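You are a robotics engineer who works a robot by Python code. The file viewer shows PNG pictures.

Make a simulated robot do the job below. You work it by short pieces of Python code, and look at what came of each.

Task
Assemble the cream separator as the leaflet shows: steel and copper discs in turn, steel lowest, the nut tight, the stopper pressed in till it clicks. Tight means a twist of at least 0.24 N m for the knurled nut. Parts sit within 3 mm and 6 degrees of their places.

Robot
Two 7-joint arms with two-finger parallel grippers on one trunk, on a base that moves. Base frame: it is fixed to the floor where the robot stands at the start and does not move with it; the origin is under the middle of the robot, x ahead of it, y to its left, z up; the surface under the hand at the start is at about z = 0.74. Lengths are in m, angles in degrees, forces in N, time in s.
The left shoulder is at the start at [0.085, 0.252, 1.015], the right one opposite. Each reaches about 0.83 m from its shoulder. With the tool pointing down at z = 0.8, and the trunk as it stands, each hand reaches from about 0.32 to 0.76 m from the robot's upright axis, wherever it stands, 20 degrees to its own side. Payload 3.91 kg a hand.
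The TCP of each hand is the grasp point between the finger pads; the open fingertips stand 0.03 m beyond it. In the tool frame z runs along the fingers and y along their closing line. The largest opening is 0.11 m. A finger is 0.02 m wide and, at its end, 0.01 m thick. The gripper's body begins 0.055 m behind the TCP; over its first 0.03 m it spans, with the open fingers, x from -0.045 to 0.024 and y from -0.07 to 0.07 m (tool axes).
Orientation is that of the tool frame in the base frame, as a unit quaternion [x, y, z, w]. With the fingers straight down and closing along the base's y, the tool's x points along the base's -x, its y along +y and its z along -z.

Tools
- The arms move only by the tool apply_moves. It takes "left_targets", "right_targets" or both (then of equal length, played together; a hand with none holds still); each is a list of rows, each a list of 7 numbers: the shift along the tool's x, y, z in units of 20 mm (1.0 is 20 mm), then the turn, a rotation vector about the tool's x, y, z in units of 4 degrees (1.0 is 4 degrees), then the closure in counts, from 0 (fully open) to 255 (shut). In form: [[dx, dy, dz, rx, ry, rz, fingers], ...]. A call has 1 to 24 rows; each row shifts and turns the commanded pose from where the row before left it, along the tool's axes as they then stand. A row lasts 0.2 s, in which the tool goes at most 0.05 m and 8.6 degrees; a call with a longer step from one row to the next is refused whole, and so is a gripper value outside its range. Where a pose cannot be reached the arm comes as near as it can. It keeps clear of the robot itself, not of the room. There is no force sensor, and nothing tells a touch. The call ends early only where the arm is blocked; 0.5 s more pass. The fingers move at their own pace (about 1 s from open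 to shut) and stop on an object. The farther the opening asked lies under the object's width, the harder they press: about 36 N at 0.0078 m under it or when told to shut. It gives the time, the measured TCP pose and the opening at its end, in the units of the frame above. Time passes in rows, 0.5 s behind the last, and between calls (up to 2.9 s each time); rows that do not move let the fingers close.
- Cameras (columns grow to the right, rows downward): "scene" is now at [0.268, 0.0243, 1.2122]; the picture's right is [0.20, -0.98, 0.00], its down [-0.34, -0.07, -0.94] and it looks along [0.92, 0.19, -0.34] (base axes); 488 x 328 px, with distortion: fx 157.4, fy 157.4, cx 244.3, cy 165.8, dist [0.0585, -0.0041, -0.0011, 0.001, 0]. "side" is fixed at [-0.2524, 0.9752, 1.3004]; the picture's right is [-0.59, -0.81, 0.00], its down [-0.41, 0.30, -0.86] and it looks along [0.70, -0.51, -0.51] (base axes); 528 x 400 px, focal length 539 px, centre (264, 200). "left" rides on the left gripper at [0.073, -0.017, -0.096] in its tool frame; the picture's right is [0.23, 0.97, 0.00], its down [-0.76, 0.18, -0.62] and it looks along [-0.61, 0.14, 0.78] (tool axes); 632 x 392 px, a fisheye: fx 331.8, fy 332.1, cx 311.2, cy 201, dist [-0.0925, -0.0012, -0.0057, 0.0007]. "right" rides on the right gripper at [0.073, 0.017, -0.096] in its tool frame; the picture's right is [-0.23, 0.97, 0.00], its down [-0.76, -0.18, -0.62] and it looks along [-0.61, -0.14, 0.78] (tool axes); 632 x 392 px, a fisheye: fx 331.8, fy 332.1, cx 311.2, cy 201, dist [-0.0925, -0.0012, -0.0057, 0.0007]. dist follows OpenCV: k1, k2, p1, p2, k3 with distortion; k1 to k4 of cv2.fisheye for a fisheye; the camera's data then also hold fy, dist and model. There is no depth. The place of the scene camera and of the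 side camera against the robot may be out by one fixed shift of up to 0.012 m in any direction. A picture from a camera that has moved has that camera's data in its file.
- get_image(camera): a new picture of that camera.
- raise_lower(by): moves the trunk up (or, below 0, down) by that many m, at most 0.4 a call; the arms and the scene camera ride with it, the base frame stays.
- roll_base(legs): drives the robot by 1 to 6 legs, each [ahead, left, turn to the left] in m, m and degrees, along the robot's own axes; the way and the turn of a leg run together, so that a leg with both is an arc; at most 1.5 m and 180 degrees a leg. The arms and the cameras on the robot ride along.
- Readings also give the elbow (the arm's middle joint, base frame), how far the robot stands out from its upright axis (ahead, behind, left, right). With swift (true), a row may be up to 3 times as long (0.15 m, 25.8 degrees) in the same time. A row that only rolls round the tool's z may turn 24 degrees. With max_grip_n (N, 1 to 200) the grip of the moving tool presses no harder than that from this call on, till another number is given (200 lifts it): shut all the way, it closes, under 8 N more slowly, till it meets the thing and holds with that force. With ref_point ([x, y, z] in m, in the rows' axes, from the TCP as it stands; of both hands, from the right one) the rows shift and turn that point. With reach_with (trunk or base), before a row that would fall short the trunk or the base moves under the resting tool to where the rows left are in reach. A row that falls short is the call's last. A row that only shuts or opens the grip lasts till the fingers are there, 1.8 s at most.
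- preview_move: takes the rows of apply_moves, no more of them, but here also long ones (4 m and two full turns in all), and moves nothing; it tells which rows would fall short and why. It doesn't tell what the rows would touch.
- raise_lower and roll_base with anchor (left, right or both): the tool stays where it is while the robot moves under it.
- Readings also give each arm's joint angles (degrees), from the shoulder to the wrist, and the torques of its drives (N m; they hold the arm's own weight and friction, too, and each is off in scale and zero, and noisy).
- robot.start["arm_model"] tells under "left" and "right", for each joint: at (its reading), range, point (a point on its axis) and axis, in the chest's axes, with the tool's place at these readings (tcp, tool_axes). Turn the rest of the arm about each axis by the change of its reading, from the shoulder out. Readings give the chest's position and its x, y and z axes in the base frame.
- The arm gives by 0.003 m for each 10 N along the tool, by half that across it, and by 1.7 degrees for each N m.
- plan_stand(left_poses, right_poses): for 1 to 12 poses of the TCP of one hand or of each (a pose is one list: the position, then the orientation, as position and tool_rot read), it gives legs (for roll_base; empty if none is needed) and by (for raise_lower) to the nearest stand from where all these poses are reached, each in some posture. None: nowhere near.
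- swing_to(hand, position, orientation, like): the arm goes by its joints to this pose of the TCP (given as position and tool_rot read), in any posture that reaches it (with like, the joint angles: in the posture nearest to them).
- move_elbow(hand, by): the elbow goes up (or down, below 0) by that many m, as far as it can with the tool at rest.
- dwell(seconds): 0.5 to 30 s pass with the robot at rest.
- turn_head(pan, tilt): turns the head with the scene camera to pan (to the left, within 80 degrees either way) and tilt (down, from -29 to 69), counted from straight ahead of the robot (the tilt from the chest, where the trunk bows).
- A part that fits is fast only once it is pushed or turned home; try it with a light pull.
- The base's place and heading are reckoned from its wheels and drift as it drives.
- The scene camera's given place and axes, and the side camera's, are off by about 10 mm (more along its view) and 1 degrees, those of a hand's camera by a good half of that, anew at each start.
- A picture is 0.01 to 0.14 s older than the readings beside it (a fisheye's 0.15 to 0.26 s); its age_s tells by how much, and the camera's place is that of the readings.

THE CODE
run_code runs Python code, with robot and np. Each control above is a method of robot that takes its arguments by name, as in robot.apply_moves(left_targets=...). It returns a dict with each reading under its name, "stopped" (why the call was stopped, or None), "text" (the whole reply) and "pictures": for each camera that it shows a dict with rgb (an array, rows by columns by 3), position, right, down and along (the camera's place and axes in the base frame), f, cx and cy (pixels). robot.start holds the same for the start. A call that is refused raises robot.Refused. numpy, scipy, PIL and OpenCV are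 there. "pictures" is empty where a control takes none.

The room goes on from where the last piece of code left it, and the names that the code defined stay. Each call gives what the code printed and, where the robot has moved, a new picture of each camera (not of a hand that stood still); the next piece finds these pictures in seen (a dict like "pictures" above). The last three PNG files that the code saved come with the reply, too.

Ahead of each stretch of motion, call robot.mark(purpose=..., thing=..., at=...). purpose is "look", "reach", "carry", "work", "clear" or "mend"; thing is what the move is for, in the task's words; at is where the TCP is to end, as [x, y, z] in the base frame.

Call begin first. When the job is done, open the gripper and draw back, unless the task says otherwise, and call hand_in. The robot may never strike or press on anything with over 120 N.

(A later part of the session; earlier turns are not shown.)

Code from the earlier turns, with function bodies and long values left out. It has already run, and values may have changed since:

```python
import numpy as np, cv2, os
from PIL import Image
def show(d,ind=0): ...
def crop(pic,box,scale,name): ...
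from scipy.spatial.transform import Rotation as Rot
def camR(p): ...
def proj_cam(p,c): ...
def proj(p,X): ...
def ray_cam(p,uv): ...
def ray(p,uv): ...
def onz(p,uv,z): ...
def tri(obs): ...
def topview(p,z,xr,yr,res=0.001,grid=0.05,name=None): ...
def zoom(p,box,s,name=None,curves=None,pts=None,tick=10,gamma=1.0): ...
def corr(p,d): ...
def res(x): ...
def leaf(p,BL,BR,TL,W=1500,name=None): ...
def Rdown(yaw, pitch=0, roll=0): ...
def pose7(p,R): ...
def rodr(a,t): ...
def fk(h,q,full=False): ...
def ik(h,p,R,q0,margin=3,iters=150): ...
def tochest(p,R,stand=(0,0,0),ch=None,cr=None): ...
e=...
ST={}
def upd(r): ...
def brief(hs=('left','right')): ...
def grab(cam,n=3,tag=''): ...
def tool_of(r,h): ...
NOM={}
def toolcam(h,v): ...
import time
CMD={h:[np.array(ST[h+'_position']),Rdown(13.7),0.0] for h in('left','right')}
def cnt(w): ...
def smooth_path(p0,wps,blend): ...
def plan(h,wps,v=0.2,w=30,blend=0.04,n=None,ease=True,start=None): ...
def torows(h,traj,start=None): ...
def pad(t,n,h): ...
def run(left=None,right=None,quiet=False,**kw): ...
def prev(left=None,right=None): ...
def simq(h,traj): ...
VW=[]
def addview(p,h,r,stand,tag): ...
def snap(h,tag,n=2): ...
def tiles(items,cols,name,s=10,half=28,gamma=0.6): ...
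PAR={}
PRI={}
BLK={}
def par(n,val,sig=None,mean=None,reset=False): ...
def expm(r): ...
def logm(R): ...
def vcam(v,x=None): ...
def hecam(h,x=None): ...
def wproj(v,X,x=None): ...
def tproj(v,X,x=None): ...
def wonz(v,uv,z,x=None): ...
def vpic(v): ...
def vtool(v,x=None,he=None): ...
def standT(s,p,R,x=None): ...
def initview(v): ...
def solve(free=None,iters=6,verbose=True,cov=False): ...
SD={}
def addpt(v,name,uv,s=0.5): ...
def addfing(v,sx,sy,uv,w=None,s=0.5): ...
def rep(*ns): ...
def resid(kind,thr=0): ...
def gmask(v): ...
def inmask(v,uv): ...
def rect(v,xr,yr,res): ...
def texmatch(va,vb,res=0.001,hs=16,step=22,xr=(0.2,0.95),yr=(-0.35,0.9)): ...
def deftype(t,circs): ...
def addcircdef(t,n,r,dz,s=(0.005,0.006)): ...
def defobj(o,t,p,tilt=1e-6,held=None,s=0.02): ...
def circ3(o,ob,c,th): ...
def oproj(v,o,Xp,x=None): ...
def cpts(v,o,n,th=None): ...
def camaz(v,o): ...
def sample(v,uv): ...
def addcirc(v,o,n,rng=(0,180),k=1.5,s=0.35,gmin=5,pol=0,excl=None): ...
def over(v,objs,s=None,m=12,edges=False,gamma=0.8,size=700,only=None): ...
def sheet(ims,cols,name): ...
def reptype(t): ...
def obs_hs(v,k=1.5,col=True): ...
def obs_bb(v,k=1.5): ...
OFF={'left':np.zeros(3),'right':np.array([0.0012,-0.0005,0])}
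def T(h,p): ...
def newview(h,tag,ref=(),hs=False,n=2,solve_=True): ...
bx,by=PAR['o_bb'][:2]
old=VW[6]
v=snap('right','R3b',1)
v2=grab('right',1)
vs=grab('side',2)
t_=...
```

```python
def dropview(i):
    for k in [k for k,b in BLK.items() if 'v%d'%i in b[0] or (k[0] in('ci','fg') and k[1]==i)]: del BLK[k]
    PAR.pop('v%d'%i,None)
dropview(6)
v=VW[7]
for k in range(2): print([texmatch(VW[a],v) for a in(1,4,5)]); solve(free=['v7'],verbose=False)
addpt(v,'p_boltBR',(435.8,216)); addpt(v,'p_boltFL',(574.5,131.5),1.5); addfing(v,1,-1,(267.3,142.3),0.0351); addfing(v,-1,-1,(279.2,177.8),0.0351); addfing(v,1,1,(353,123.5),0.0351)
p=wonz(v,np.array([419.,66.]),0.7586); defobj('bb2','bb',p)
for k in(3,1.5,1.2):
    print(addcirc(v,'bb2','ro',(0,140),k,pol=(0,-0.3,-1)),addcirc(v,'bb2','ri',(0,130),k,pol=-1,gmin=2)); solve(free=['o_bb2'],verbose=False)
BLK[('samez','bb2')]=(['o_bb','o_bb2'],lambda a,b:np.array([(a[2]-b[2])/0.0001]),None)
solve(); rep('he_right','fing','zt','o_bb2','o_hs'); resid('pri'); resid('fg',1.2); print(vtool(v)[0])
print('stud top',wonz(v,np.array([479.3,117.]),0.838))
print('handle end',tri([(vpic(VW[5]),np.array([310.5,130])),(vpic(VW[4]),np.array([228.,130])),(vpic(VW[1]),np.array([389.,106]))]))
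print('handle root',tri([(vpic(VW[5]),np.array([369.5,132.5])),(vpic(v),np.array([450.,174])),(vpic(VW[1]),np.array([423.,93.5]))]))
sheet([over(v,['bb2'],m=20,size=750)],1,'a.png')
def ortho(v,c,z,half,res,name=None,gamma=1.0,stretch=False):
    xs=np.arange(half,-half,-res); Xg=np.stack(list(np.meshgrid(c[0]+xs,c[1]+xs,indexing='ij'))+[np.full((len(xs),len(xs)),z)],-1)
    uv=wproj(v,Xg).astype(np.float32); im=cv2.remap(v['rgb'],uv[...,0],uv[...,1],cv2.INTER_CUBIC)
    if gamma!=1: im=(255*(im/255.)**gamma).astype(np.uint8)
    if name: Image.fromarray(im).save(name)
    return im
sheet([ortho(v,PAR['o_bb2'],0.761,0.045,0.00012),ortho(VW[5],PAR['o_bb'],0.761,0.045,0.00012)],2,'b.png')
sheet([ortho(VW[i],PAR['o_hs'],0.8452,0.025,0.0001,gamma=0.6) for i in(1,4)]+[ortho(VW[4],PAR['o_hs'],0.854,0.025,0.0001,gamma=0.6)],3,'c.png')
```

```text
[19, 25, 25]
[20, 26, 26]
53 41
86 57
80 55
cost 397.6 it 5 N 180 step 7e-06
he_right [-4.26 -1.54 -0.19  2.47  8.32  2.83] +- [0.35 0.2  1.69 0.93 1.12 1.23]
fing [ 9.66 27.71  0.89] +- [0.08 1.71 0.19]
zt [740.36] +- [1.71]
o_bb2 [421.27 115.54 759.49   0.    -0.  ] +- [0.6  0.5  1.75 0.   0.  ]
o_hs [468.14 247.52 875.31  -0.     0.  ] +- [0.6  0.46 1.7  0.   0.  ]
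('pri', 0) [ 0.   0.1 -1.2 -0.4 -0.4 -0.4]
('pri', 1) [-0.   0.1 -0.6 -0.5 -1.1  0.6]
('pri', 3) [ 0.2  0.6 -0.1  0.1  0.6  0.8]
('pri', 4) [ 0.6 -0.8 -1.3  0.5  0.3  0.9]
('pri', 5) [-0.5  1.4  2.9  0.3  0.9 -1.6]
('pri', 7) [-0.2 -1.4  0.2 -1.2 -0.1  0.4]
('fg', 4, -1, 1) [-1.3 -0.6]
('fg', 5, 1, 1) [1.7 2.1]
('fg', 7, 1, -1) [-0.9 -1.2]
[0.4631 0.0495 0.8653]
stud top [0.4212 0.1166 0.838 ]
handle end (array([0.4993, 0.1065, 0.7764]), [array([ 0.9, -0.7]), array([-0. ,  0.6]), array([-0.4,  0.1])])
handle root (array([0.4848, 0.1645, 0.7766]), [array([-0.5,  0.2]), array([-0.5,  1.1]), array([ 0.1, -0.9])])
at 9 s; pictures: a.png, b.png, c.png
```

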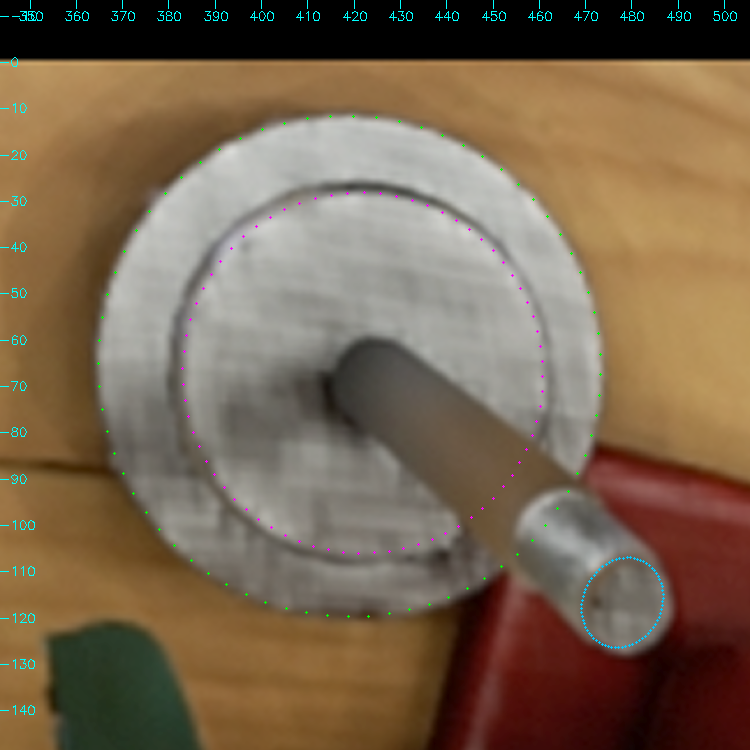

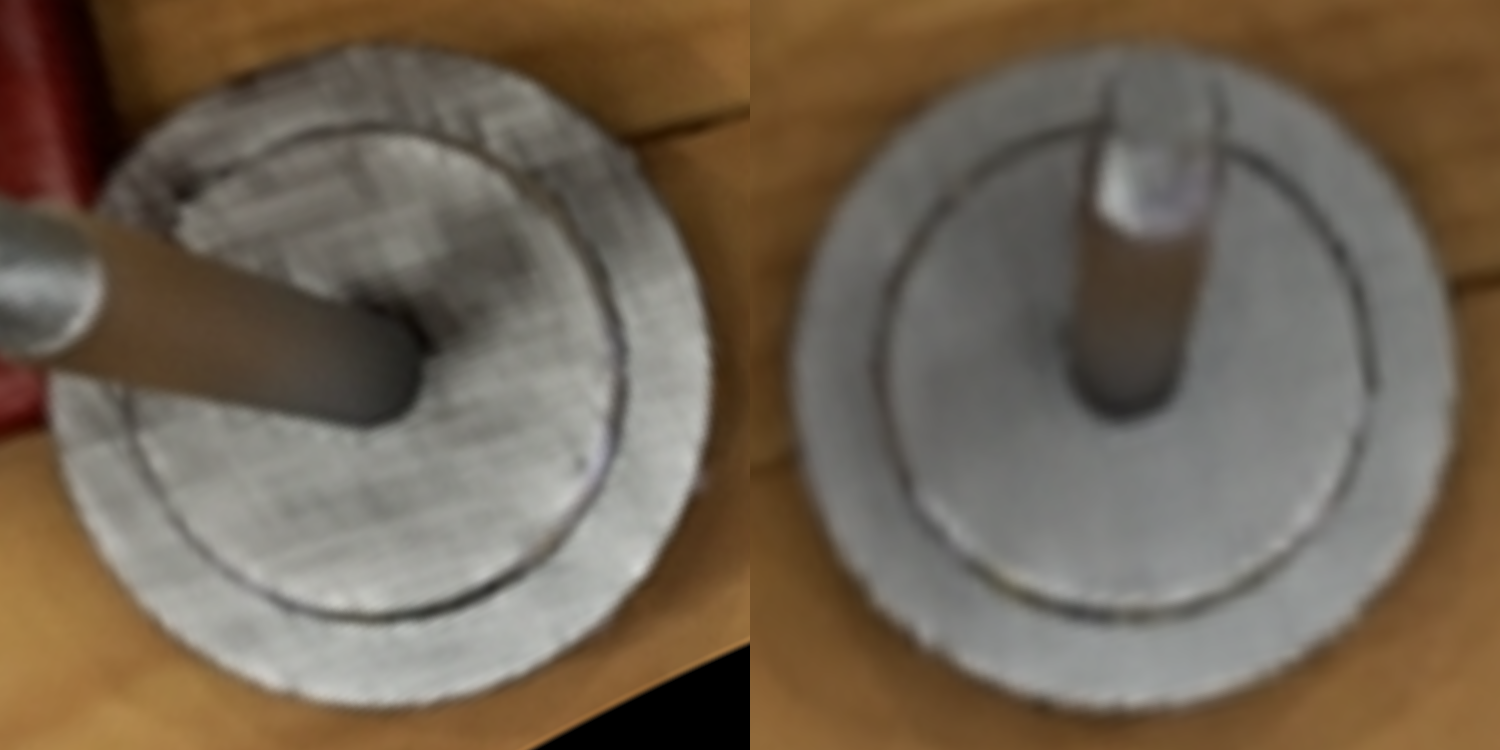

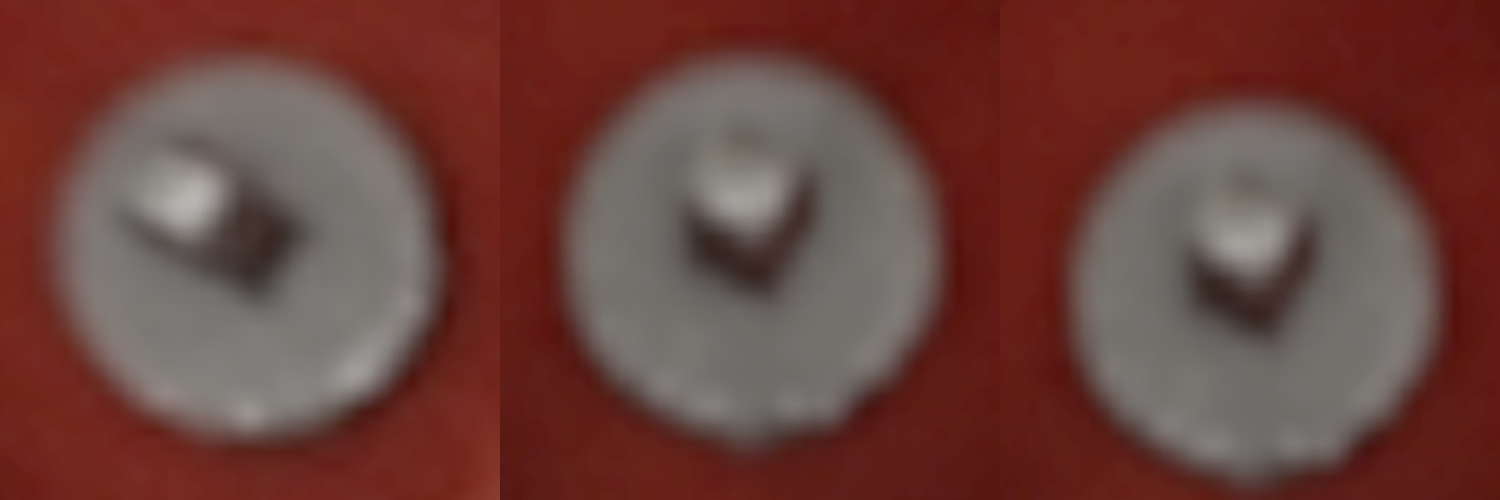

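```python
def resync(h):
    p,R=tool_of(ST,h); CMD[h][0]=p.copy(); CMD[h][1]=R
v=VW[7]; p7,R7=vtool(v)
CMD['right'][0]=p7.copy(); CMD['right'][1]=Rot.from_matrix([R7,v['tR']]).mean(); OFF['right']=np.zeros(3)
bx,by=PAR['o_bb2'][:2]; by+=0.0004
robot.mark(purpose='mend',thing='bowl base',at=[bx,by,0.825])
r=run(right=plan('right',[([0.461,0.052,0.888],Rdown(30),cnt(0.045)),([bx,by,0.885],Rdown(30),cnt(0.06))],v=0.13,blend=0.02))
early=r['pictures']['right']; print(early['age_s'])
v=newview('right','R4',(4,5,7))
e=addview(early,'right',ST,1,'early'); initview(e)
for k in range(3): texmatch(v,e); solve(free=['v%d'%e['id']],verbose=False)
print('early minus late',(vtool(e)[0]-vtool(v)[0])*1000,np.degrees(logm(vtool(e)[1]@vtool(v)[1].T))); dropview(e['id'])
sheet([over(v,['bb2'],m=50,size=900)],1,'a.png')
```

```text
right cmd [0.4213 0.1159 0.885 ] read-cmd mm [-0.5  0.2  3.1] rot [-0.02 -0.36  0.02] w 0.0604 
    q [110.1, 35.8, -92.1, 120.3, 81.4, -87.4, 68.5] tau [14.42, 0.23, 8.43, 0.87, -0.1, 0.02, -0.12]
t 10.2 rows 5 chest [0.0406, 0.1473, 1.1403]
Traceback (most recent call last):
  File "code22", line 9, in <module>
    early=r['pictures']['right']; print(early['age_s'])
          ~~~~~~~~~~~~~^^^^^^^^^
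KeyError: 'right'
at 10 s; pictures: scene, right, side
```

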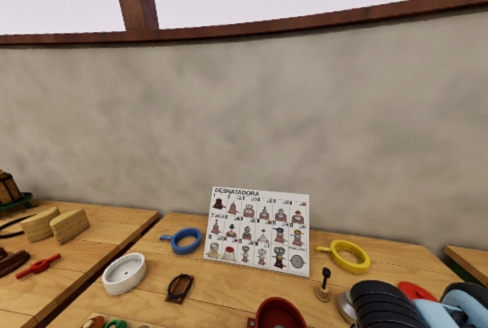

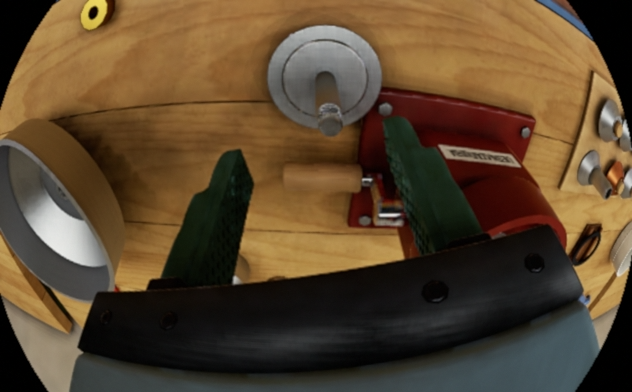

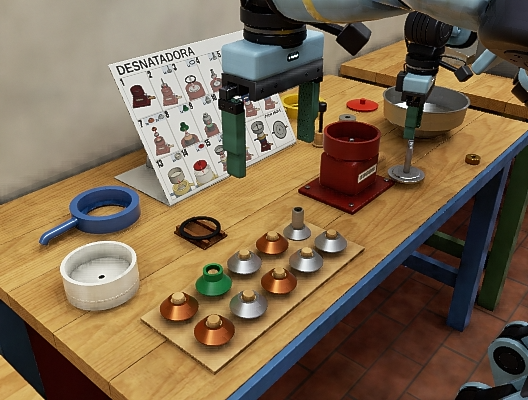

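```python
print(r['pictures'].keys())
v=newview('right','R4',(4,5,7))
for k in(2,1.2): print(addcirc(v,'bb2','ro',(0,140),k,pol=(0,-0.3,-1)),addcirc(v,'bb2','ri',(0,130),k,pol=-1,gmin=2)); solve(free=['v%d'%v['id']],verbose=False)
solve(); resid('pri'); rep('he_right','zt','o_bb2','o_hs')
def intool(v,Xw):
    p,R=vtool(v); return (np.asarray(Xw)-p)@R
print(vtool(v)[0],intool(v,np.r_[PAR['o_bb2'][:2],0.838]))
sheet([over(v,['bb2'],m=40,size=750)],1,'a.png')
```

```text
dict_keys([])
view 8 R4
matches [12, 21, 9] tool [0.4238 0.1149 0.8901] true-cmd mm [ 2.6 -1.1  5.1] rot [-0.07 -0.38  0.15]
10 8
6 6
cost 498.6 it 4 N 186 step 5e-06
('pri', 0) [-0.   0.1 -1.6 -0.5 -0.4 -0.4]
('pri', 1) [ 0.   0.1 -1.1 -0.4 -1.2  0.5]
('pri', 3) [-0.1  1.  -0.2  0.3  0.6  0.7]
('pri', 4) [ 0.1 -0.3 -1.8  0.7  0.2  0.4]
('pri', 5) [-1.3  1.9  2.4  0.6  0.7 -2. ]
('pri', 7) [-1.  -0.7 -0.3 -1.4 -0.1 -0.1]
('pri', 8) [ 2.3 -2.1  2.6 -0.5  0.4  1.4]
he_right [-4.3  -1.55 -0.27  2.4   9.09  2.79] +- [0.35 0.19 1.68 0.9  1.1  1.22]
zt [739.95] +- [1.7]
o_bb2 [420.62 116.14 758.9    0.    -0.  ] +- [0.55 0.45 1.74 0.   0.  ]
o_hs [467.55 247.89 874.89  -0.     0.  ] +- [0.56 0.42 1.7  0.   0.  ]
[0.4234 0.1148 0.8897] [0.002  0.0027 0.0517]
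at 10 s; pictures: a.png
```

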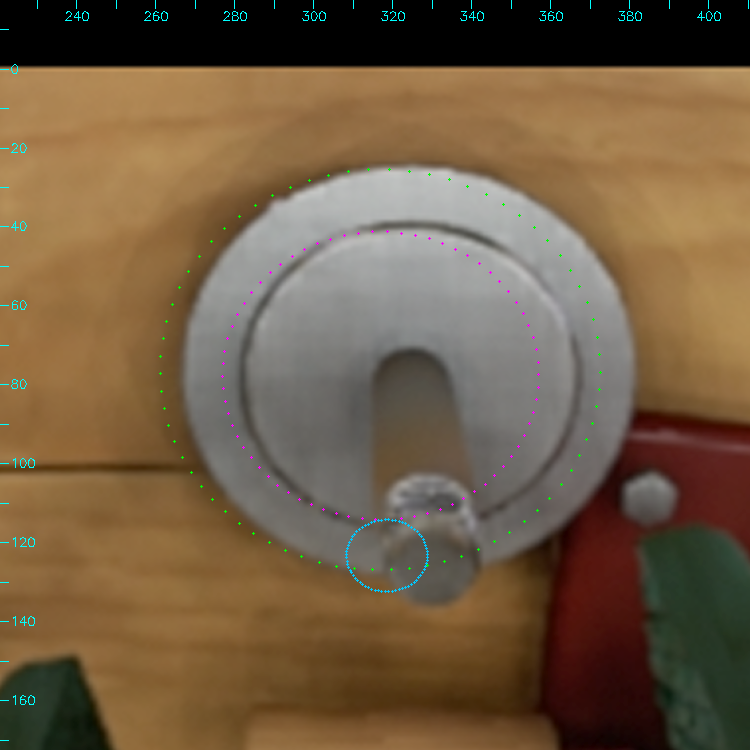

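```python
v=VW[8]; print(v['tp_read'],v['tp_cam'],v['all'],seen['right']['position'])
print(np.abs(v['rgb'].astype(float)-seen['right']['rgb']).max())
zoom(v,(250,10,600,260),4.3,'a.png',pts=[wproj(v,PAR['p_'+n]) for n in('boltFR','boltFL','boltBR','distr')],curves=[cpts(v,'hs','ro')])
rep('p_boltFR','p_boltFL','p_boltBR')
v=VW[7]
zoom(v,(330,10,632,260),4.3,'b.png',pts=[wproj(v,PAR['p_'+n]) for n in('boltFR','boltFL','boltBR','distr')],curves=[cpts(v,'hs','ro')])
```

```text
[0.4208 0.1161 0.8881] [0.4223 0.117  0.8871] [(array([0.3499, 0.0951, 0.9826]), array([ 0.6021,  0.1813, -0.7776])), (array([0.3499, 0.0951, 0.9826]), array([ 0.6021,  0.1813, -0.7776]))] [0.3499 0.0951 0.9826]
9.0
p_boltFR [430.57 166.05 754.64] +- [0.7  0.55 1.89]
p_boltFL [396.73 302.32 754.81] +- [0.68 0.59 1.84]
p_boltBR [537.87 192.9  754.21] +- [1.45 1.37 2.65]
at 10 s; pictures: a.png, b.png
```

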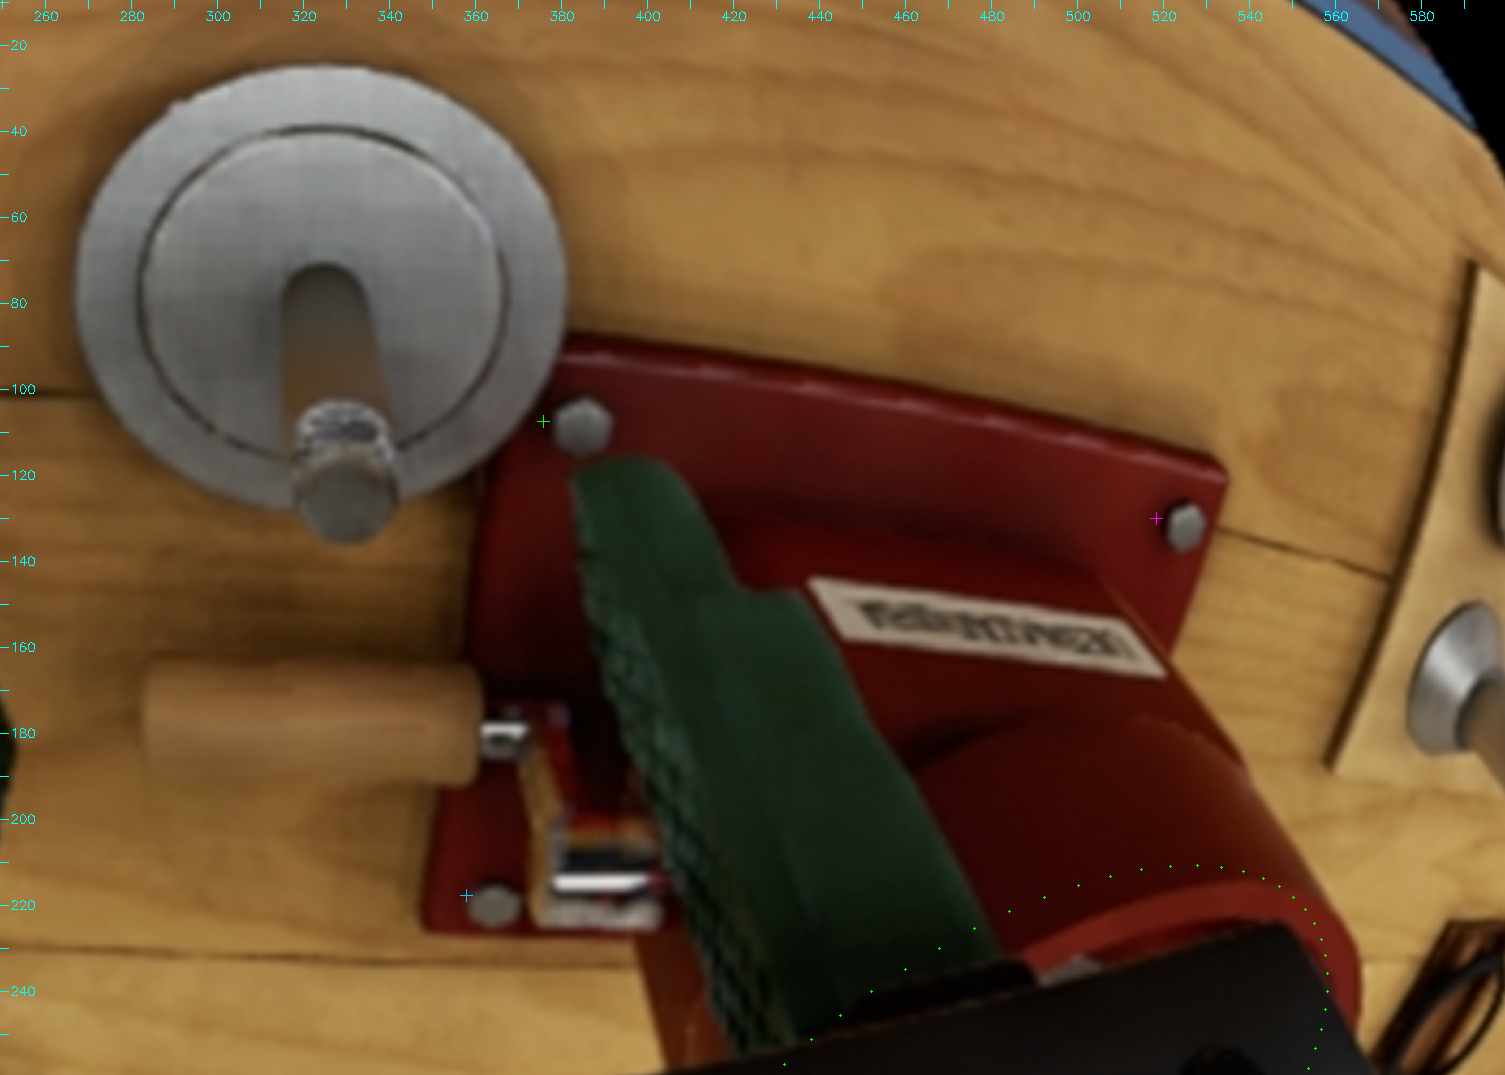

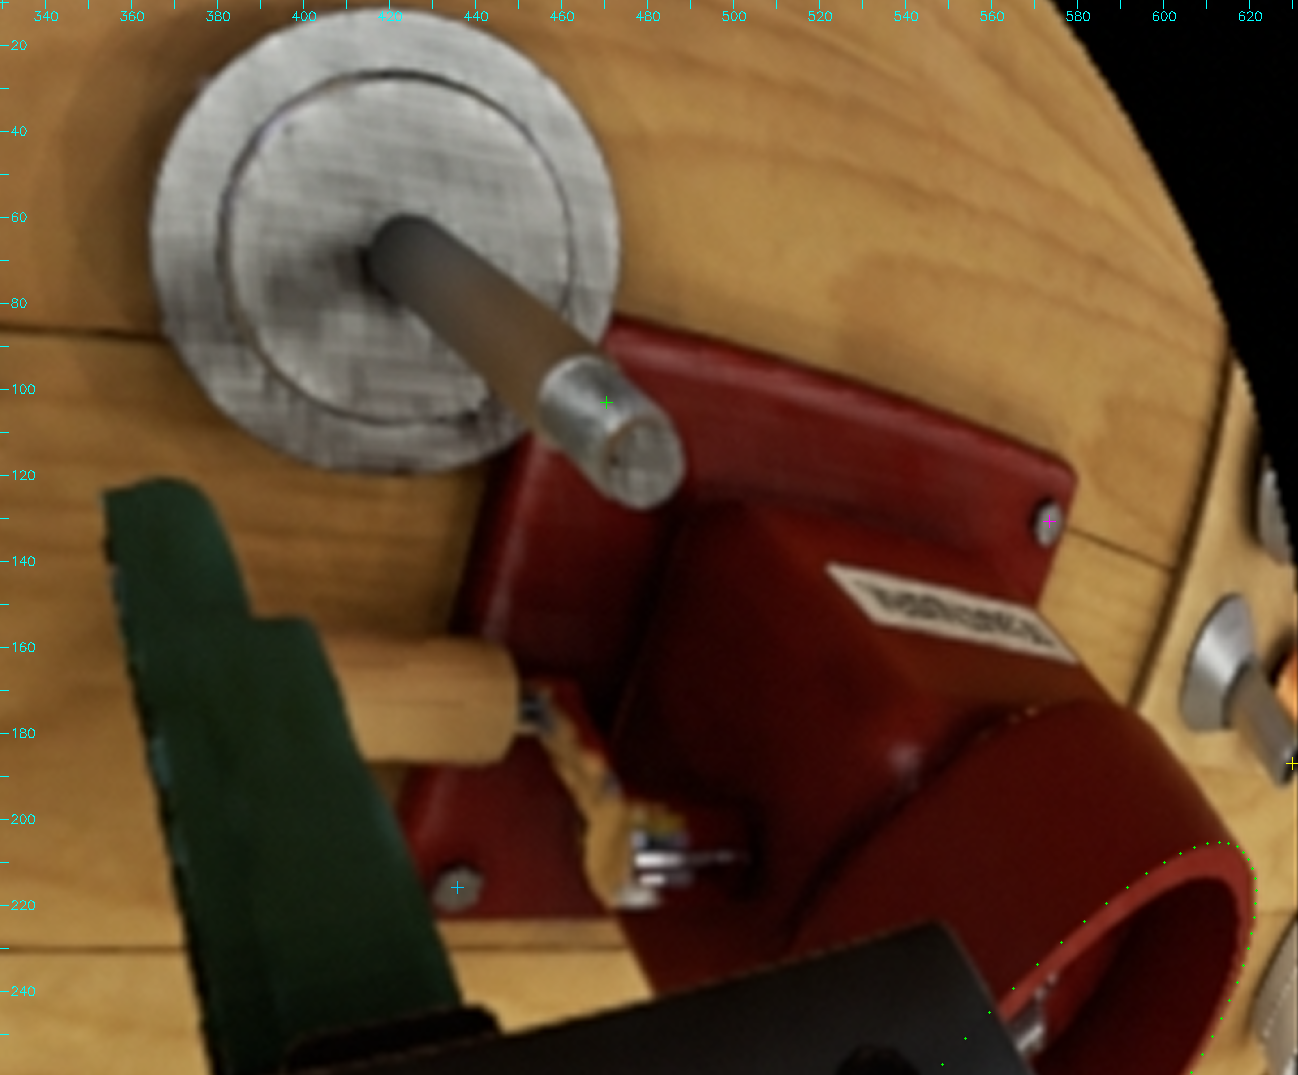

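```python
SIG=dict(p=0.0008,r=0.0015)
def setprior(v):
    n='v%d'%v['id']; h=v['hand']
    def f(x,he,st,v=v):
        p,R=vtool(v,x,he); p0,R0=standT(v['stand'],v['tp'],v['tR'],st)
        return np.r_[(p-p0)/SIG['p'],logm(R@R0.T)/SIG['r']]
    BLK[('pri',v['id'])]=([n,'he_'+h,'st%d'%v['stand']],f,None)
_initview=initview
def initview(v):
    _initview(v)
    if v['hand'] in NOM: setprior(v)
act=lambda:[v for v in VW if 'v%d'%v['id'] in PAR and v['hand'] in NOM]
for v in act(): setprior(v)
SIG.update(p=0.003,r=0.006)
v=VW[8]
for k in [k for k in BLK if k[0] in('tex','ci') and 8 in k[1:3]]: del BLK[k]
addpt(v,'p_boltFR',(385,108.6)); addpt(v,'p_boltFL',(525.2,131.6)); addpt(v,'p_boltBR',(364.2,220))
for k in [k for k in BLK if k[0]=='pt' and k[1]==8]: BLK[k]=BLK[k][:2]+(None,)
solve(free=['v8'])
for k in range(2):
    print([texmatch(VW[a],v) for a in(4,5,7)],addcirc(v,'bb2','ro',(0,140),2,pol=(0,-0.3,-1)),addcirc(v,'bb2','ri',(0,130),2,pol=-1,gmin=2)); solve(free=['v8'],verbose=False)
addfing(v,1,1,(382,119.3),0.06); addfing(v,1,-1,(240.3,148.5),0.06)
solve()
def devs():
    for v in act():
        p,R=vtool(v); p0,R0=standT(v['stand'],v['tp'],v['tR']); print(v['id'],v['tag'],p,'true-read mm',np.round((p-p0)*1000,1),'deg',np.round(np.degrees(logm(R@R0.T)),2),'sd',np.round(SD['v%d'%v['id']]*1000,1))
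devs(); resid('fg',1); resid('pt',1.5); resid('tex'); rep('he_right','he_left','zt','st0','o_hs','o_bb2','fing')
```

```text
cost 10.7 it 2 N 6 step 5e-06
[38, 47, 23] 87 57
[38, 47, 23] 87 57
cost 440.3 it 5 N 186 step 8e-06
0 L0 [0.3052 0.4632 1.0729] true-read mm [ 0.1 -1.  -1.8] deg [-0.07  0.02  0.06] sd [1.5 1.7 2.  0.9 0.9 2.6]
1 R0 [0.3656 0.0219 1.1419] true-read mm [-0.3  2.2 -1.1] deg [-0.08 -0.07  0.1 ] sd [1.5 1.5 2.1 1.  1.2 2.6]
3 L1 [0.186  0.6548 1.0721] true-read mm [ 1.5 -1.4 -1. ] deg [-0.04  0.14  0.06] sd [1.8 2.2 2.1 1.7 1.4 2.7]
4 R1 [0.3471 0.2402 1.1403] true-read mm [-0.4  0.3 -1.9] deg [0.01 0.06 0.03] sd [1.4 1.4 2.1 0.8 1.  2.6]
5 R2 [0.4243 0.0878 0.9866] true-read mm [-1.9  3.3  2.9] deg [-0.03  0.12 -0.18] sd [1.4 1.4 1.9 0.8 0.9 2.6]
7 R3b [0.4613 0.0517 0.8667] true-read mm [-2.   1.1  1.6] deg [-0.16  0.04 -0.  ] sd [1.5 1.5 1.8 0.8 1.  2.6]
8 R4 [0.4251 0.1111 0.8865] true-read mm [ 3.5 -5.4 -1.1] deg [0.01 0.04 0.03] sd [1.4 1.4 1.8 0.8 1.  2.6]
('fg', 4, -1, 1) [-1.1 -0.6]
('fg', 5, 1, 1) [1.9 2.3]
('fg', 8, 1, 1) [-0.2 -1.1]
('tex', 0, 3) (66, np.float64(0.2))
('tex', 0, 4) (192, np.float64(0.2))
('tex', 1, 4) (210, np.float64(0.27))
('tex', 1, 5) (148, np.float64(0.26))
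('tex', 4, 5) (168, np.float64(0.29))
('tex', 3, 4) (50, np.float64(0.2))
('tex', 0, 1) (72, np.float64(0.18))
('tex', 1, 7) (40, np.float64(0.33))
('tex', 4, 7) (52, np.float64(0.32))
('tex', 5, 7) (52, np.float64(0.43))
('tex', 4, 8) (76, np.float64(0.22))
('tex', 5, 8) (94, np.float64(0.23))
('tex', 7, 8) (46, np.float64(0.33))
he_right [-4.24 -1.54  1.05  2.56  7.52  3.18] +- [0.46 0.4  1.78 2.33 2.62 1.9 ]
he_left [-0.2   4.39  5.75 -4.02  8.47 -1.94] +- [0.54 0.63 1.78 3.41 3.73 2.59]
zt [742.08] +- [2.01]
st0 [-0.51  3.48  2.22] +- [2.25 2.27 3.64]
o_hs [466.   248.12 876.04  -0.     0.  ] +- [1.48 1.33 1.86 0.   0.  ]
o_bb2 [419.37 117.02 761.45   0.    -0.  ] +- [1.45 1.37 2.   0.   0.  ]
fing [ 9.63 28.68  0.85] +- [0.08 1.78 0.18]
at 10 s; pictures: none, as the robot has not moved
```

```python
print(VW[8]['age_s'],VW[5]['age_s'],VW[7]['age_s'])
r=upd(robot.dwell(seconds=0.5)); brief(('right',))
v=snap('right','R4f'); initview(v); print(v['tp_read'],v['tp_cam'],v['age_s'])
for k in range(3):
    print([texmatch(VW[a],v) for a in(4,5,7,8)],addcirc(v,'bb2','ro',(0,140),4 if k==0 else 2,pol=(0,-0.3,-1))); solve(free=['v%d'%v['id']],verbose=False)
solve(); devs(); print(np.abs(v['rgb'].astype(float)-VW[8]['rgb']).max())
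sheet([over(v,['bb2'],m=40,size=750)],1,'a.png')
```

```text
0.226 0.25 0.245
right [0.421, 0.1158, 0.8877] [-0.259, 0.966, 0.0, 0.003] w 0.0604 
   q [110.0, 35.8, -92.1, 120.3, 81.4, -87.3, 68.4] tau [14.59, 0.59, 8.01, 1.11, 0.08, 0.1, -0.13]
t 10.7 stopped None chest [0.0406, 0.1471, 1.1403] [0.8636, 0.21, -0.4583] base [-0.0038, 0.1391, 13.8]
view 9 R4f
[0.421  0.1158 0.8877] [0.4225 0.1167 0.8868] 0.235
[38, 44, 22, 60] 86
[38, 43, 21, 60] 87
[38, 43, 21, 60] 87
cost 526.8 it 5 N 192 step 6e-06
0 L0 [0.3055 0.4628 1.0729] true-read mm [ 0.2 -1.2 -1.8] deg [-0.08  0.02  0.06] sd [1.4 1.6 2.  0.9 0.9 2.5]
1 R0 [0.3658 0.0218 1.1418] true-read mm [-0.3  2.4 -1.1] deg [-0.09 -0.07  0.1 ] sd [1.4 1.4 2.1 1.  1.1 2.5]
3 L1 [0.1863 0.6542 1.072 ] true-read mm [ 1.8 -1.9 -1.1] deg [-0.05  0.14  0.06] sd [1.8 2.2 2.1 1.7 1.4 2.6]
4 R1 [0.3473 0.2399 1.1403] true-read mm [-0.2  0.  -1.9] deg [-0.    0.06  0.03] sd [1.3 1.3 2.1 0.8 1.  2.5]
5 R2 [0.4244 0.0876 0.9867] true-read mm [-1.8  3.1  2.9] deg [-0.03  0.12 -0.19] sd [1.3 1.3 1.9 0.8 0.9 2.5]
7 R3b [0.4614 0.0516 0.8669] true-read mm [-1.9  1.   1.8] deg [-0.15  0.04 -0.  ] sd [1.4 1.4 1.8 0.8 1.  2.5]
8 R4 [0.4252 0.1109 0.8867] true-read mm [ 3.7 -5.6 -0.9] deg [0.02 0.04 0.03] sd [1.3 1.3 1.8 0.7 0.9 2.5]
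9 R4f [0.4208 0.1177 0.8867] true-read mm [-1.   1.5 -0.5] deg [0.02 0.03 0.  ] sd [1.3 1.3 1.8 0.7 0.9 2.5]
210.0
at 11 s; pictures: scene, side, a.png
```

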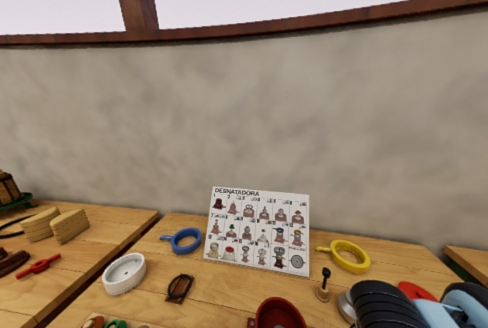

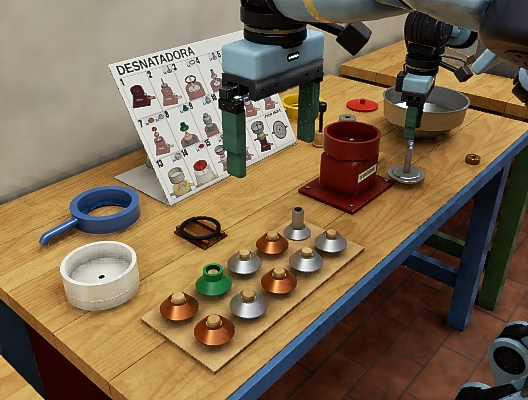

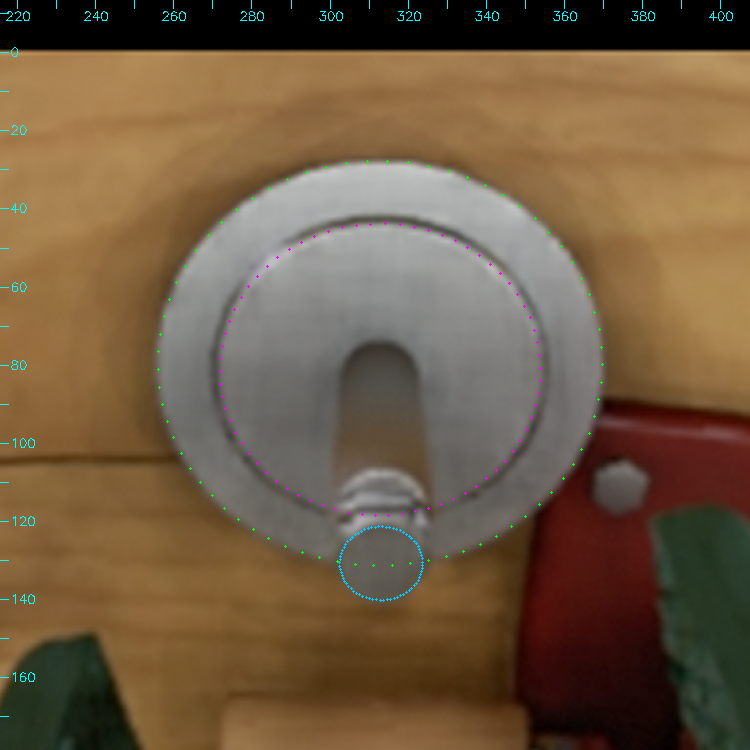

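```python
def setprior(v):
    n='v%d'%v['id']; h=v['hand']
    def f(x,he,st,v=v):
        p,R=vtool(v,x,he); p0,R0=standT(v['stand'],v['tp'],v['tR'],st); k=v.get('weak',1)
        return np.r_[(p-p0)/SIG['p']/k,logm(R@R0.T)/SIG['r']/min(k,3)]
    BLK[('pri',v['id'])]=([n,'he_'+h,'st%d'%v['stand']],f,None)
for i in(5,8): VW[i]['weak']=10
for v in act(): setprior(v)
SIG.update(p=0.0009,r=0.0015); par('zt',PAR['zt'],0.003,mean=0.74)
solve(); devs(); rep('he_right','he_left','zt','st0','o_hs','o_bb2','o_bb','fing','p_studtop')
v=VW[9]; OFF['right']=vtool(v)[0]-CMD['right'][0]; print(OFF)
# the commanded orientation after the stop is known only from readings: re-base it
CMD['right'][1]=Rot.from_matrix([vtool(v)[1],v['tR']]).mean()
def hold(t,n=2): return list(t)+[t[-1]]*n
bx,by=PAR['o_bb2'][:2]; zg=PAR['o_bb2'][2]+0.064
r=run(right=hold(plan('right',[(T('right',[bx,by,zg]),Rdown(30))],v=0.07)))
v=newview('right','R5',(4,5,7,9))
for k in(3,1.5): print(addcirc(v,'bb2','ro',(0,130),k,pol=(0,-0.3,-1))); solve(free=['v%d'%v['id']],verbose=False)
print(vtool(v)[0],intool(v,PAR['o_bb2'][:3]))
sheet([over(v,['bb2'],m=40,size=750)],1,'a.png')
```

```text
cost 530.2 it 3 N 192 step 7e-06
0 L0 [0.3053 0.4638 1.0741] true-read mm [ 0.  -0.3 -0.6] deg [-0.03 -0.03 -0.02] sd [0.6 0.7 1.7 0.8 0.9 1.3]
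1 R0 [0.3665 0.0201 1.1432] true-read mm [-0.   0.4  0.2] deg [-0.05 -0.07  0.03] sd [0.7 0.7 1.8 0.8 1.  1.3]
3 L1 [0.185  0.6564 1.0732] true-read mm [0.5 0.2 0. ] deg [0.   0.05 0.05] sd [0.8 0.8 1.8 1.2 1.2 1.3]
4 R1 [0.3477 0.2396 1.1417] true-read mm [ 0.2 -0.3 -0.5] deg [0.03 0.04 0.03] sd [0.6 0.6 1.7 0.7 0.9 1.3]
5 R2 [0.4254 0.0863 0.9871] true-read mm [-0.8  1.8  3.3] deg [ 0.    0.1  -0.19] sd [0.6 0.6 1.7 0.7 0.8 1.3]
7 R3b [0.4626 0.0501 0.8665] true-read mm [-0.7 -0.5  1.4] deg [-0.1   0.02 -0.01] sd [0.6 0.6 1.7 0.7 0.9 1.3]
8 R4 [0.4262 0.1098 0.8865] true-read mm [ 4.6 -6.8 -1.1] deg [0.06 0.02 0.02] sd [0.6 0.5 1.7 0.6 0.8 1.3]
9 R4f [0.4217 0.1167 0.8865] true-read mm [-0.   0.4 -0.7] deg [ 0.06  0.02 -0.  ] sd [0.6 0.5 1.7 0.7 0.8 1.3]
he_right [-4.22 -1.59  0.51  2.53  7.94  2.35] +- [0.34 0.19 1.69 0.88 1.05 1.24]
he_left [-0.36  4.38  5.27 -3.57  9.57 -2.81] +- [0.35 0.27 1.69 1.3  1.36 1.4 ]
zt [741.26] +- [1.72]
st0 [-0.07  3.61  3.4 ] +- [0.8  0.82 1.28]
o_hs [467.56 247.78 875.96  -0.     0.  ] +- [0.63 0.5  1.71 0.   0.  ]
o_bb2 [420.75 115.89 760.86   0.    -0.  ] +- [0.63 0.52 1.73 0.   0.  ]
o_bb [458.19  48.93 760.77   0.     0.  ] +- [0.68 0.57 1.73 0.   0.  ]
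fing [ 9.63 28.26  0.87] +- [0.08 1.71 0.18]
p_studtop [458.72  48.97 839.38] +- [0.84 0.67 1.94]
{'left': array([0., 0., 0.]), 'right': array([0.0005, 0.0007, 0.0015])}
right cmd [0.4203 0.1152 0.8234] read-cmd mm [-1.2  0.4  1.1] rot [-0.06  0.22  0.13] w 0.0604 
    q [104.4, 35.0, -96.9, 117.3, 74.1, -82.4, 67.6] tau [14.71, 0.33, 7.62, 1.79, -0.05, 0.18, -0.1]
t 12.4 rows 8 chest [0.0405, 0.147, 1.1406]
view 10 R5
matches [32, 28, 16, 34] tool [0.4193 0.1158 0.8247] true-cmd mm [-1.   0.6  1.3] rot [-0.08  0.15  0.09]
77
77
[0.4192 0.1158 0.8247] [-0.0015 -0.0007  0.0638]
at 12 s; pictures: scene, right, side, a.png
```

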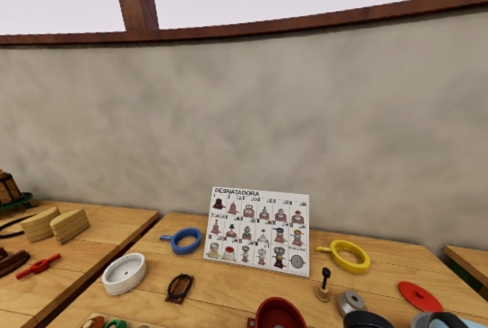

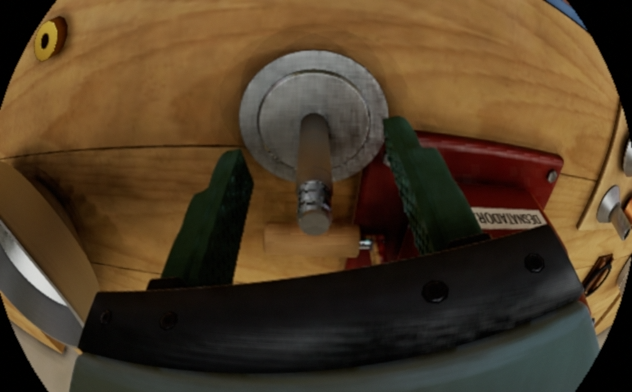

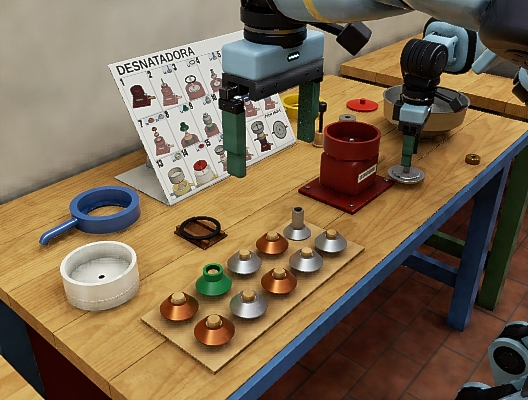

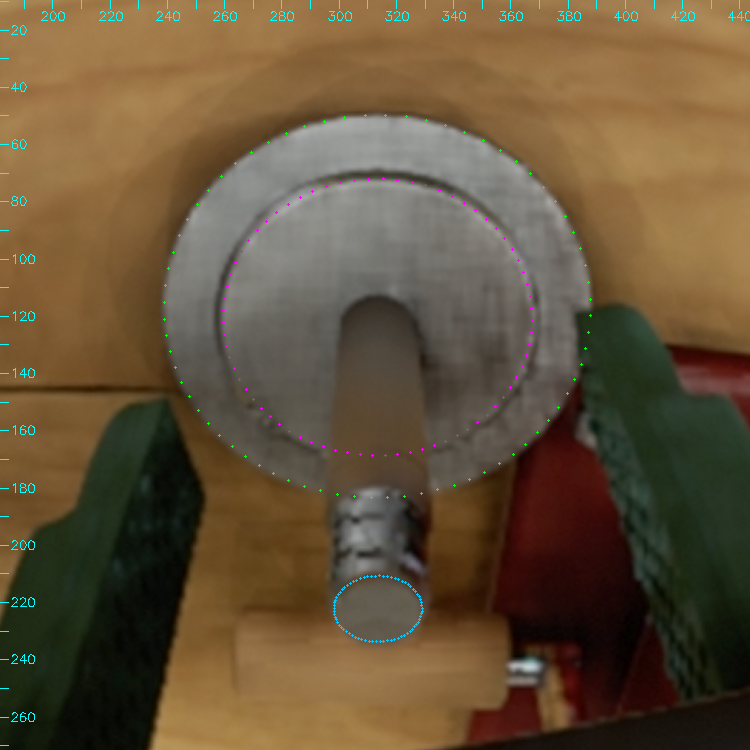

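```python
def grip(h,c,force=None,n=1,**kw):
    t=[(CMD[h][0].copy(),CMD[h][1],float(c))]*n
    if force is not None: kw['max_grip_n']=force
    return run(**{h:t},**kw)
robot.mark(purpose='carry',thing='bowl base',at=[0.4676,0.2478,0.925])
r=grip('right',255,30)
hx,hy=PAR['o_hs'][:2]; p=CMD['right'][0]
if 0.006<ST['right_grip_width']<0.016:
    r=run(right=hold(plan('right',[([p[0],p[1],0.995],),(T('right',[hx-0.001,hy,0.985]),)],v=[0.2,0.15],blend=0.03)))
    v=newview('right','R6',(4,5,9,10),hs=True)
    defobj('bbh','bb',[-0.0015,0,0.0638],tilt=0.01,held='right')
    for k in(3,1.5): print(addcirc(v,'bbh','ro',(0,130),k),addcirc(v,'bbh','ri',(0,130),k,pol=-1,gmin=2)); solve(free=['o_bbh'],verbose=False)
    rep('o_bbh'); sheet([over(v,['bbh','hs'],m=20,size=900)],1,'a.png')
```

```text
right cmd [0.4203 0.1152 0.8234] read-cmd mm [-1.   0.3  0.9] rot [-0.06  0.22  0.13] w 0.0135 
    q [104.4, 35.0, -96.9, 117.2, 74.1, -82.4, 67.6] tau [15.26, 0.86, 7.94, 1.33, 0.12, 0.21, -0.16]
t 14.2 rows 1 chest [0.0406, 0.147, 1.1406]
right cmd [0.4661 0.2471 0.9835] read-cmd mm [ 0.3  1.5 -1. ] rot [-0.06  0.22  0.13] w 0.0135 
    q [119.5, 12.8, -86.0, 91.6, 92.5, -94.6, 62.6] tau [18.7, 0.54, 10.21, 0.18, 0.03, 0.12, -0.1]
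t 16.7 rows 12 chest [0.0415, 0.1474, 1.1413]
view 11 R6
matches [57, 35, 9, 2, [18, 68]] tool [0.466  0.2479 0.984 ] true-cmd mm [-0.1  0.9  0.5] rot [-0.19  0.26  0.09]
81 63
82 60
o_bbh [-0.91  0.11 62.3   1.57  1.06] +- [0.1  0.06 0.27 5.96 7.71]
at 17 s; pictures: scene, right, side, a.png
```

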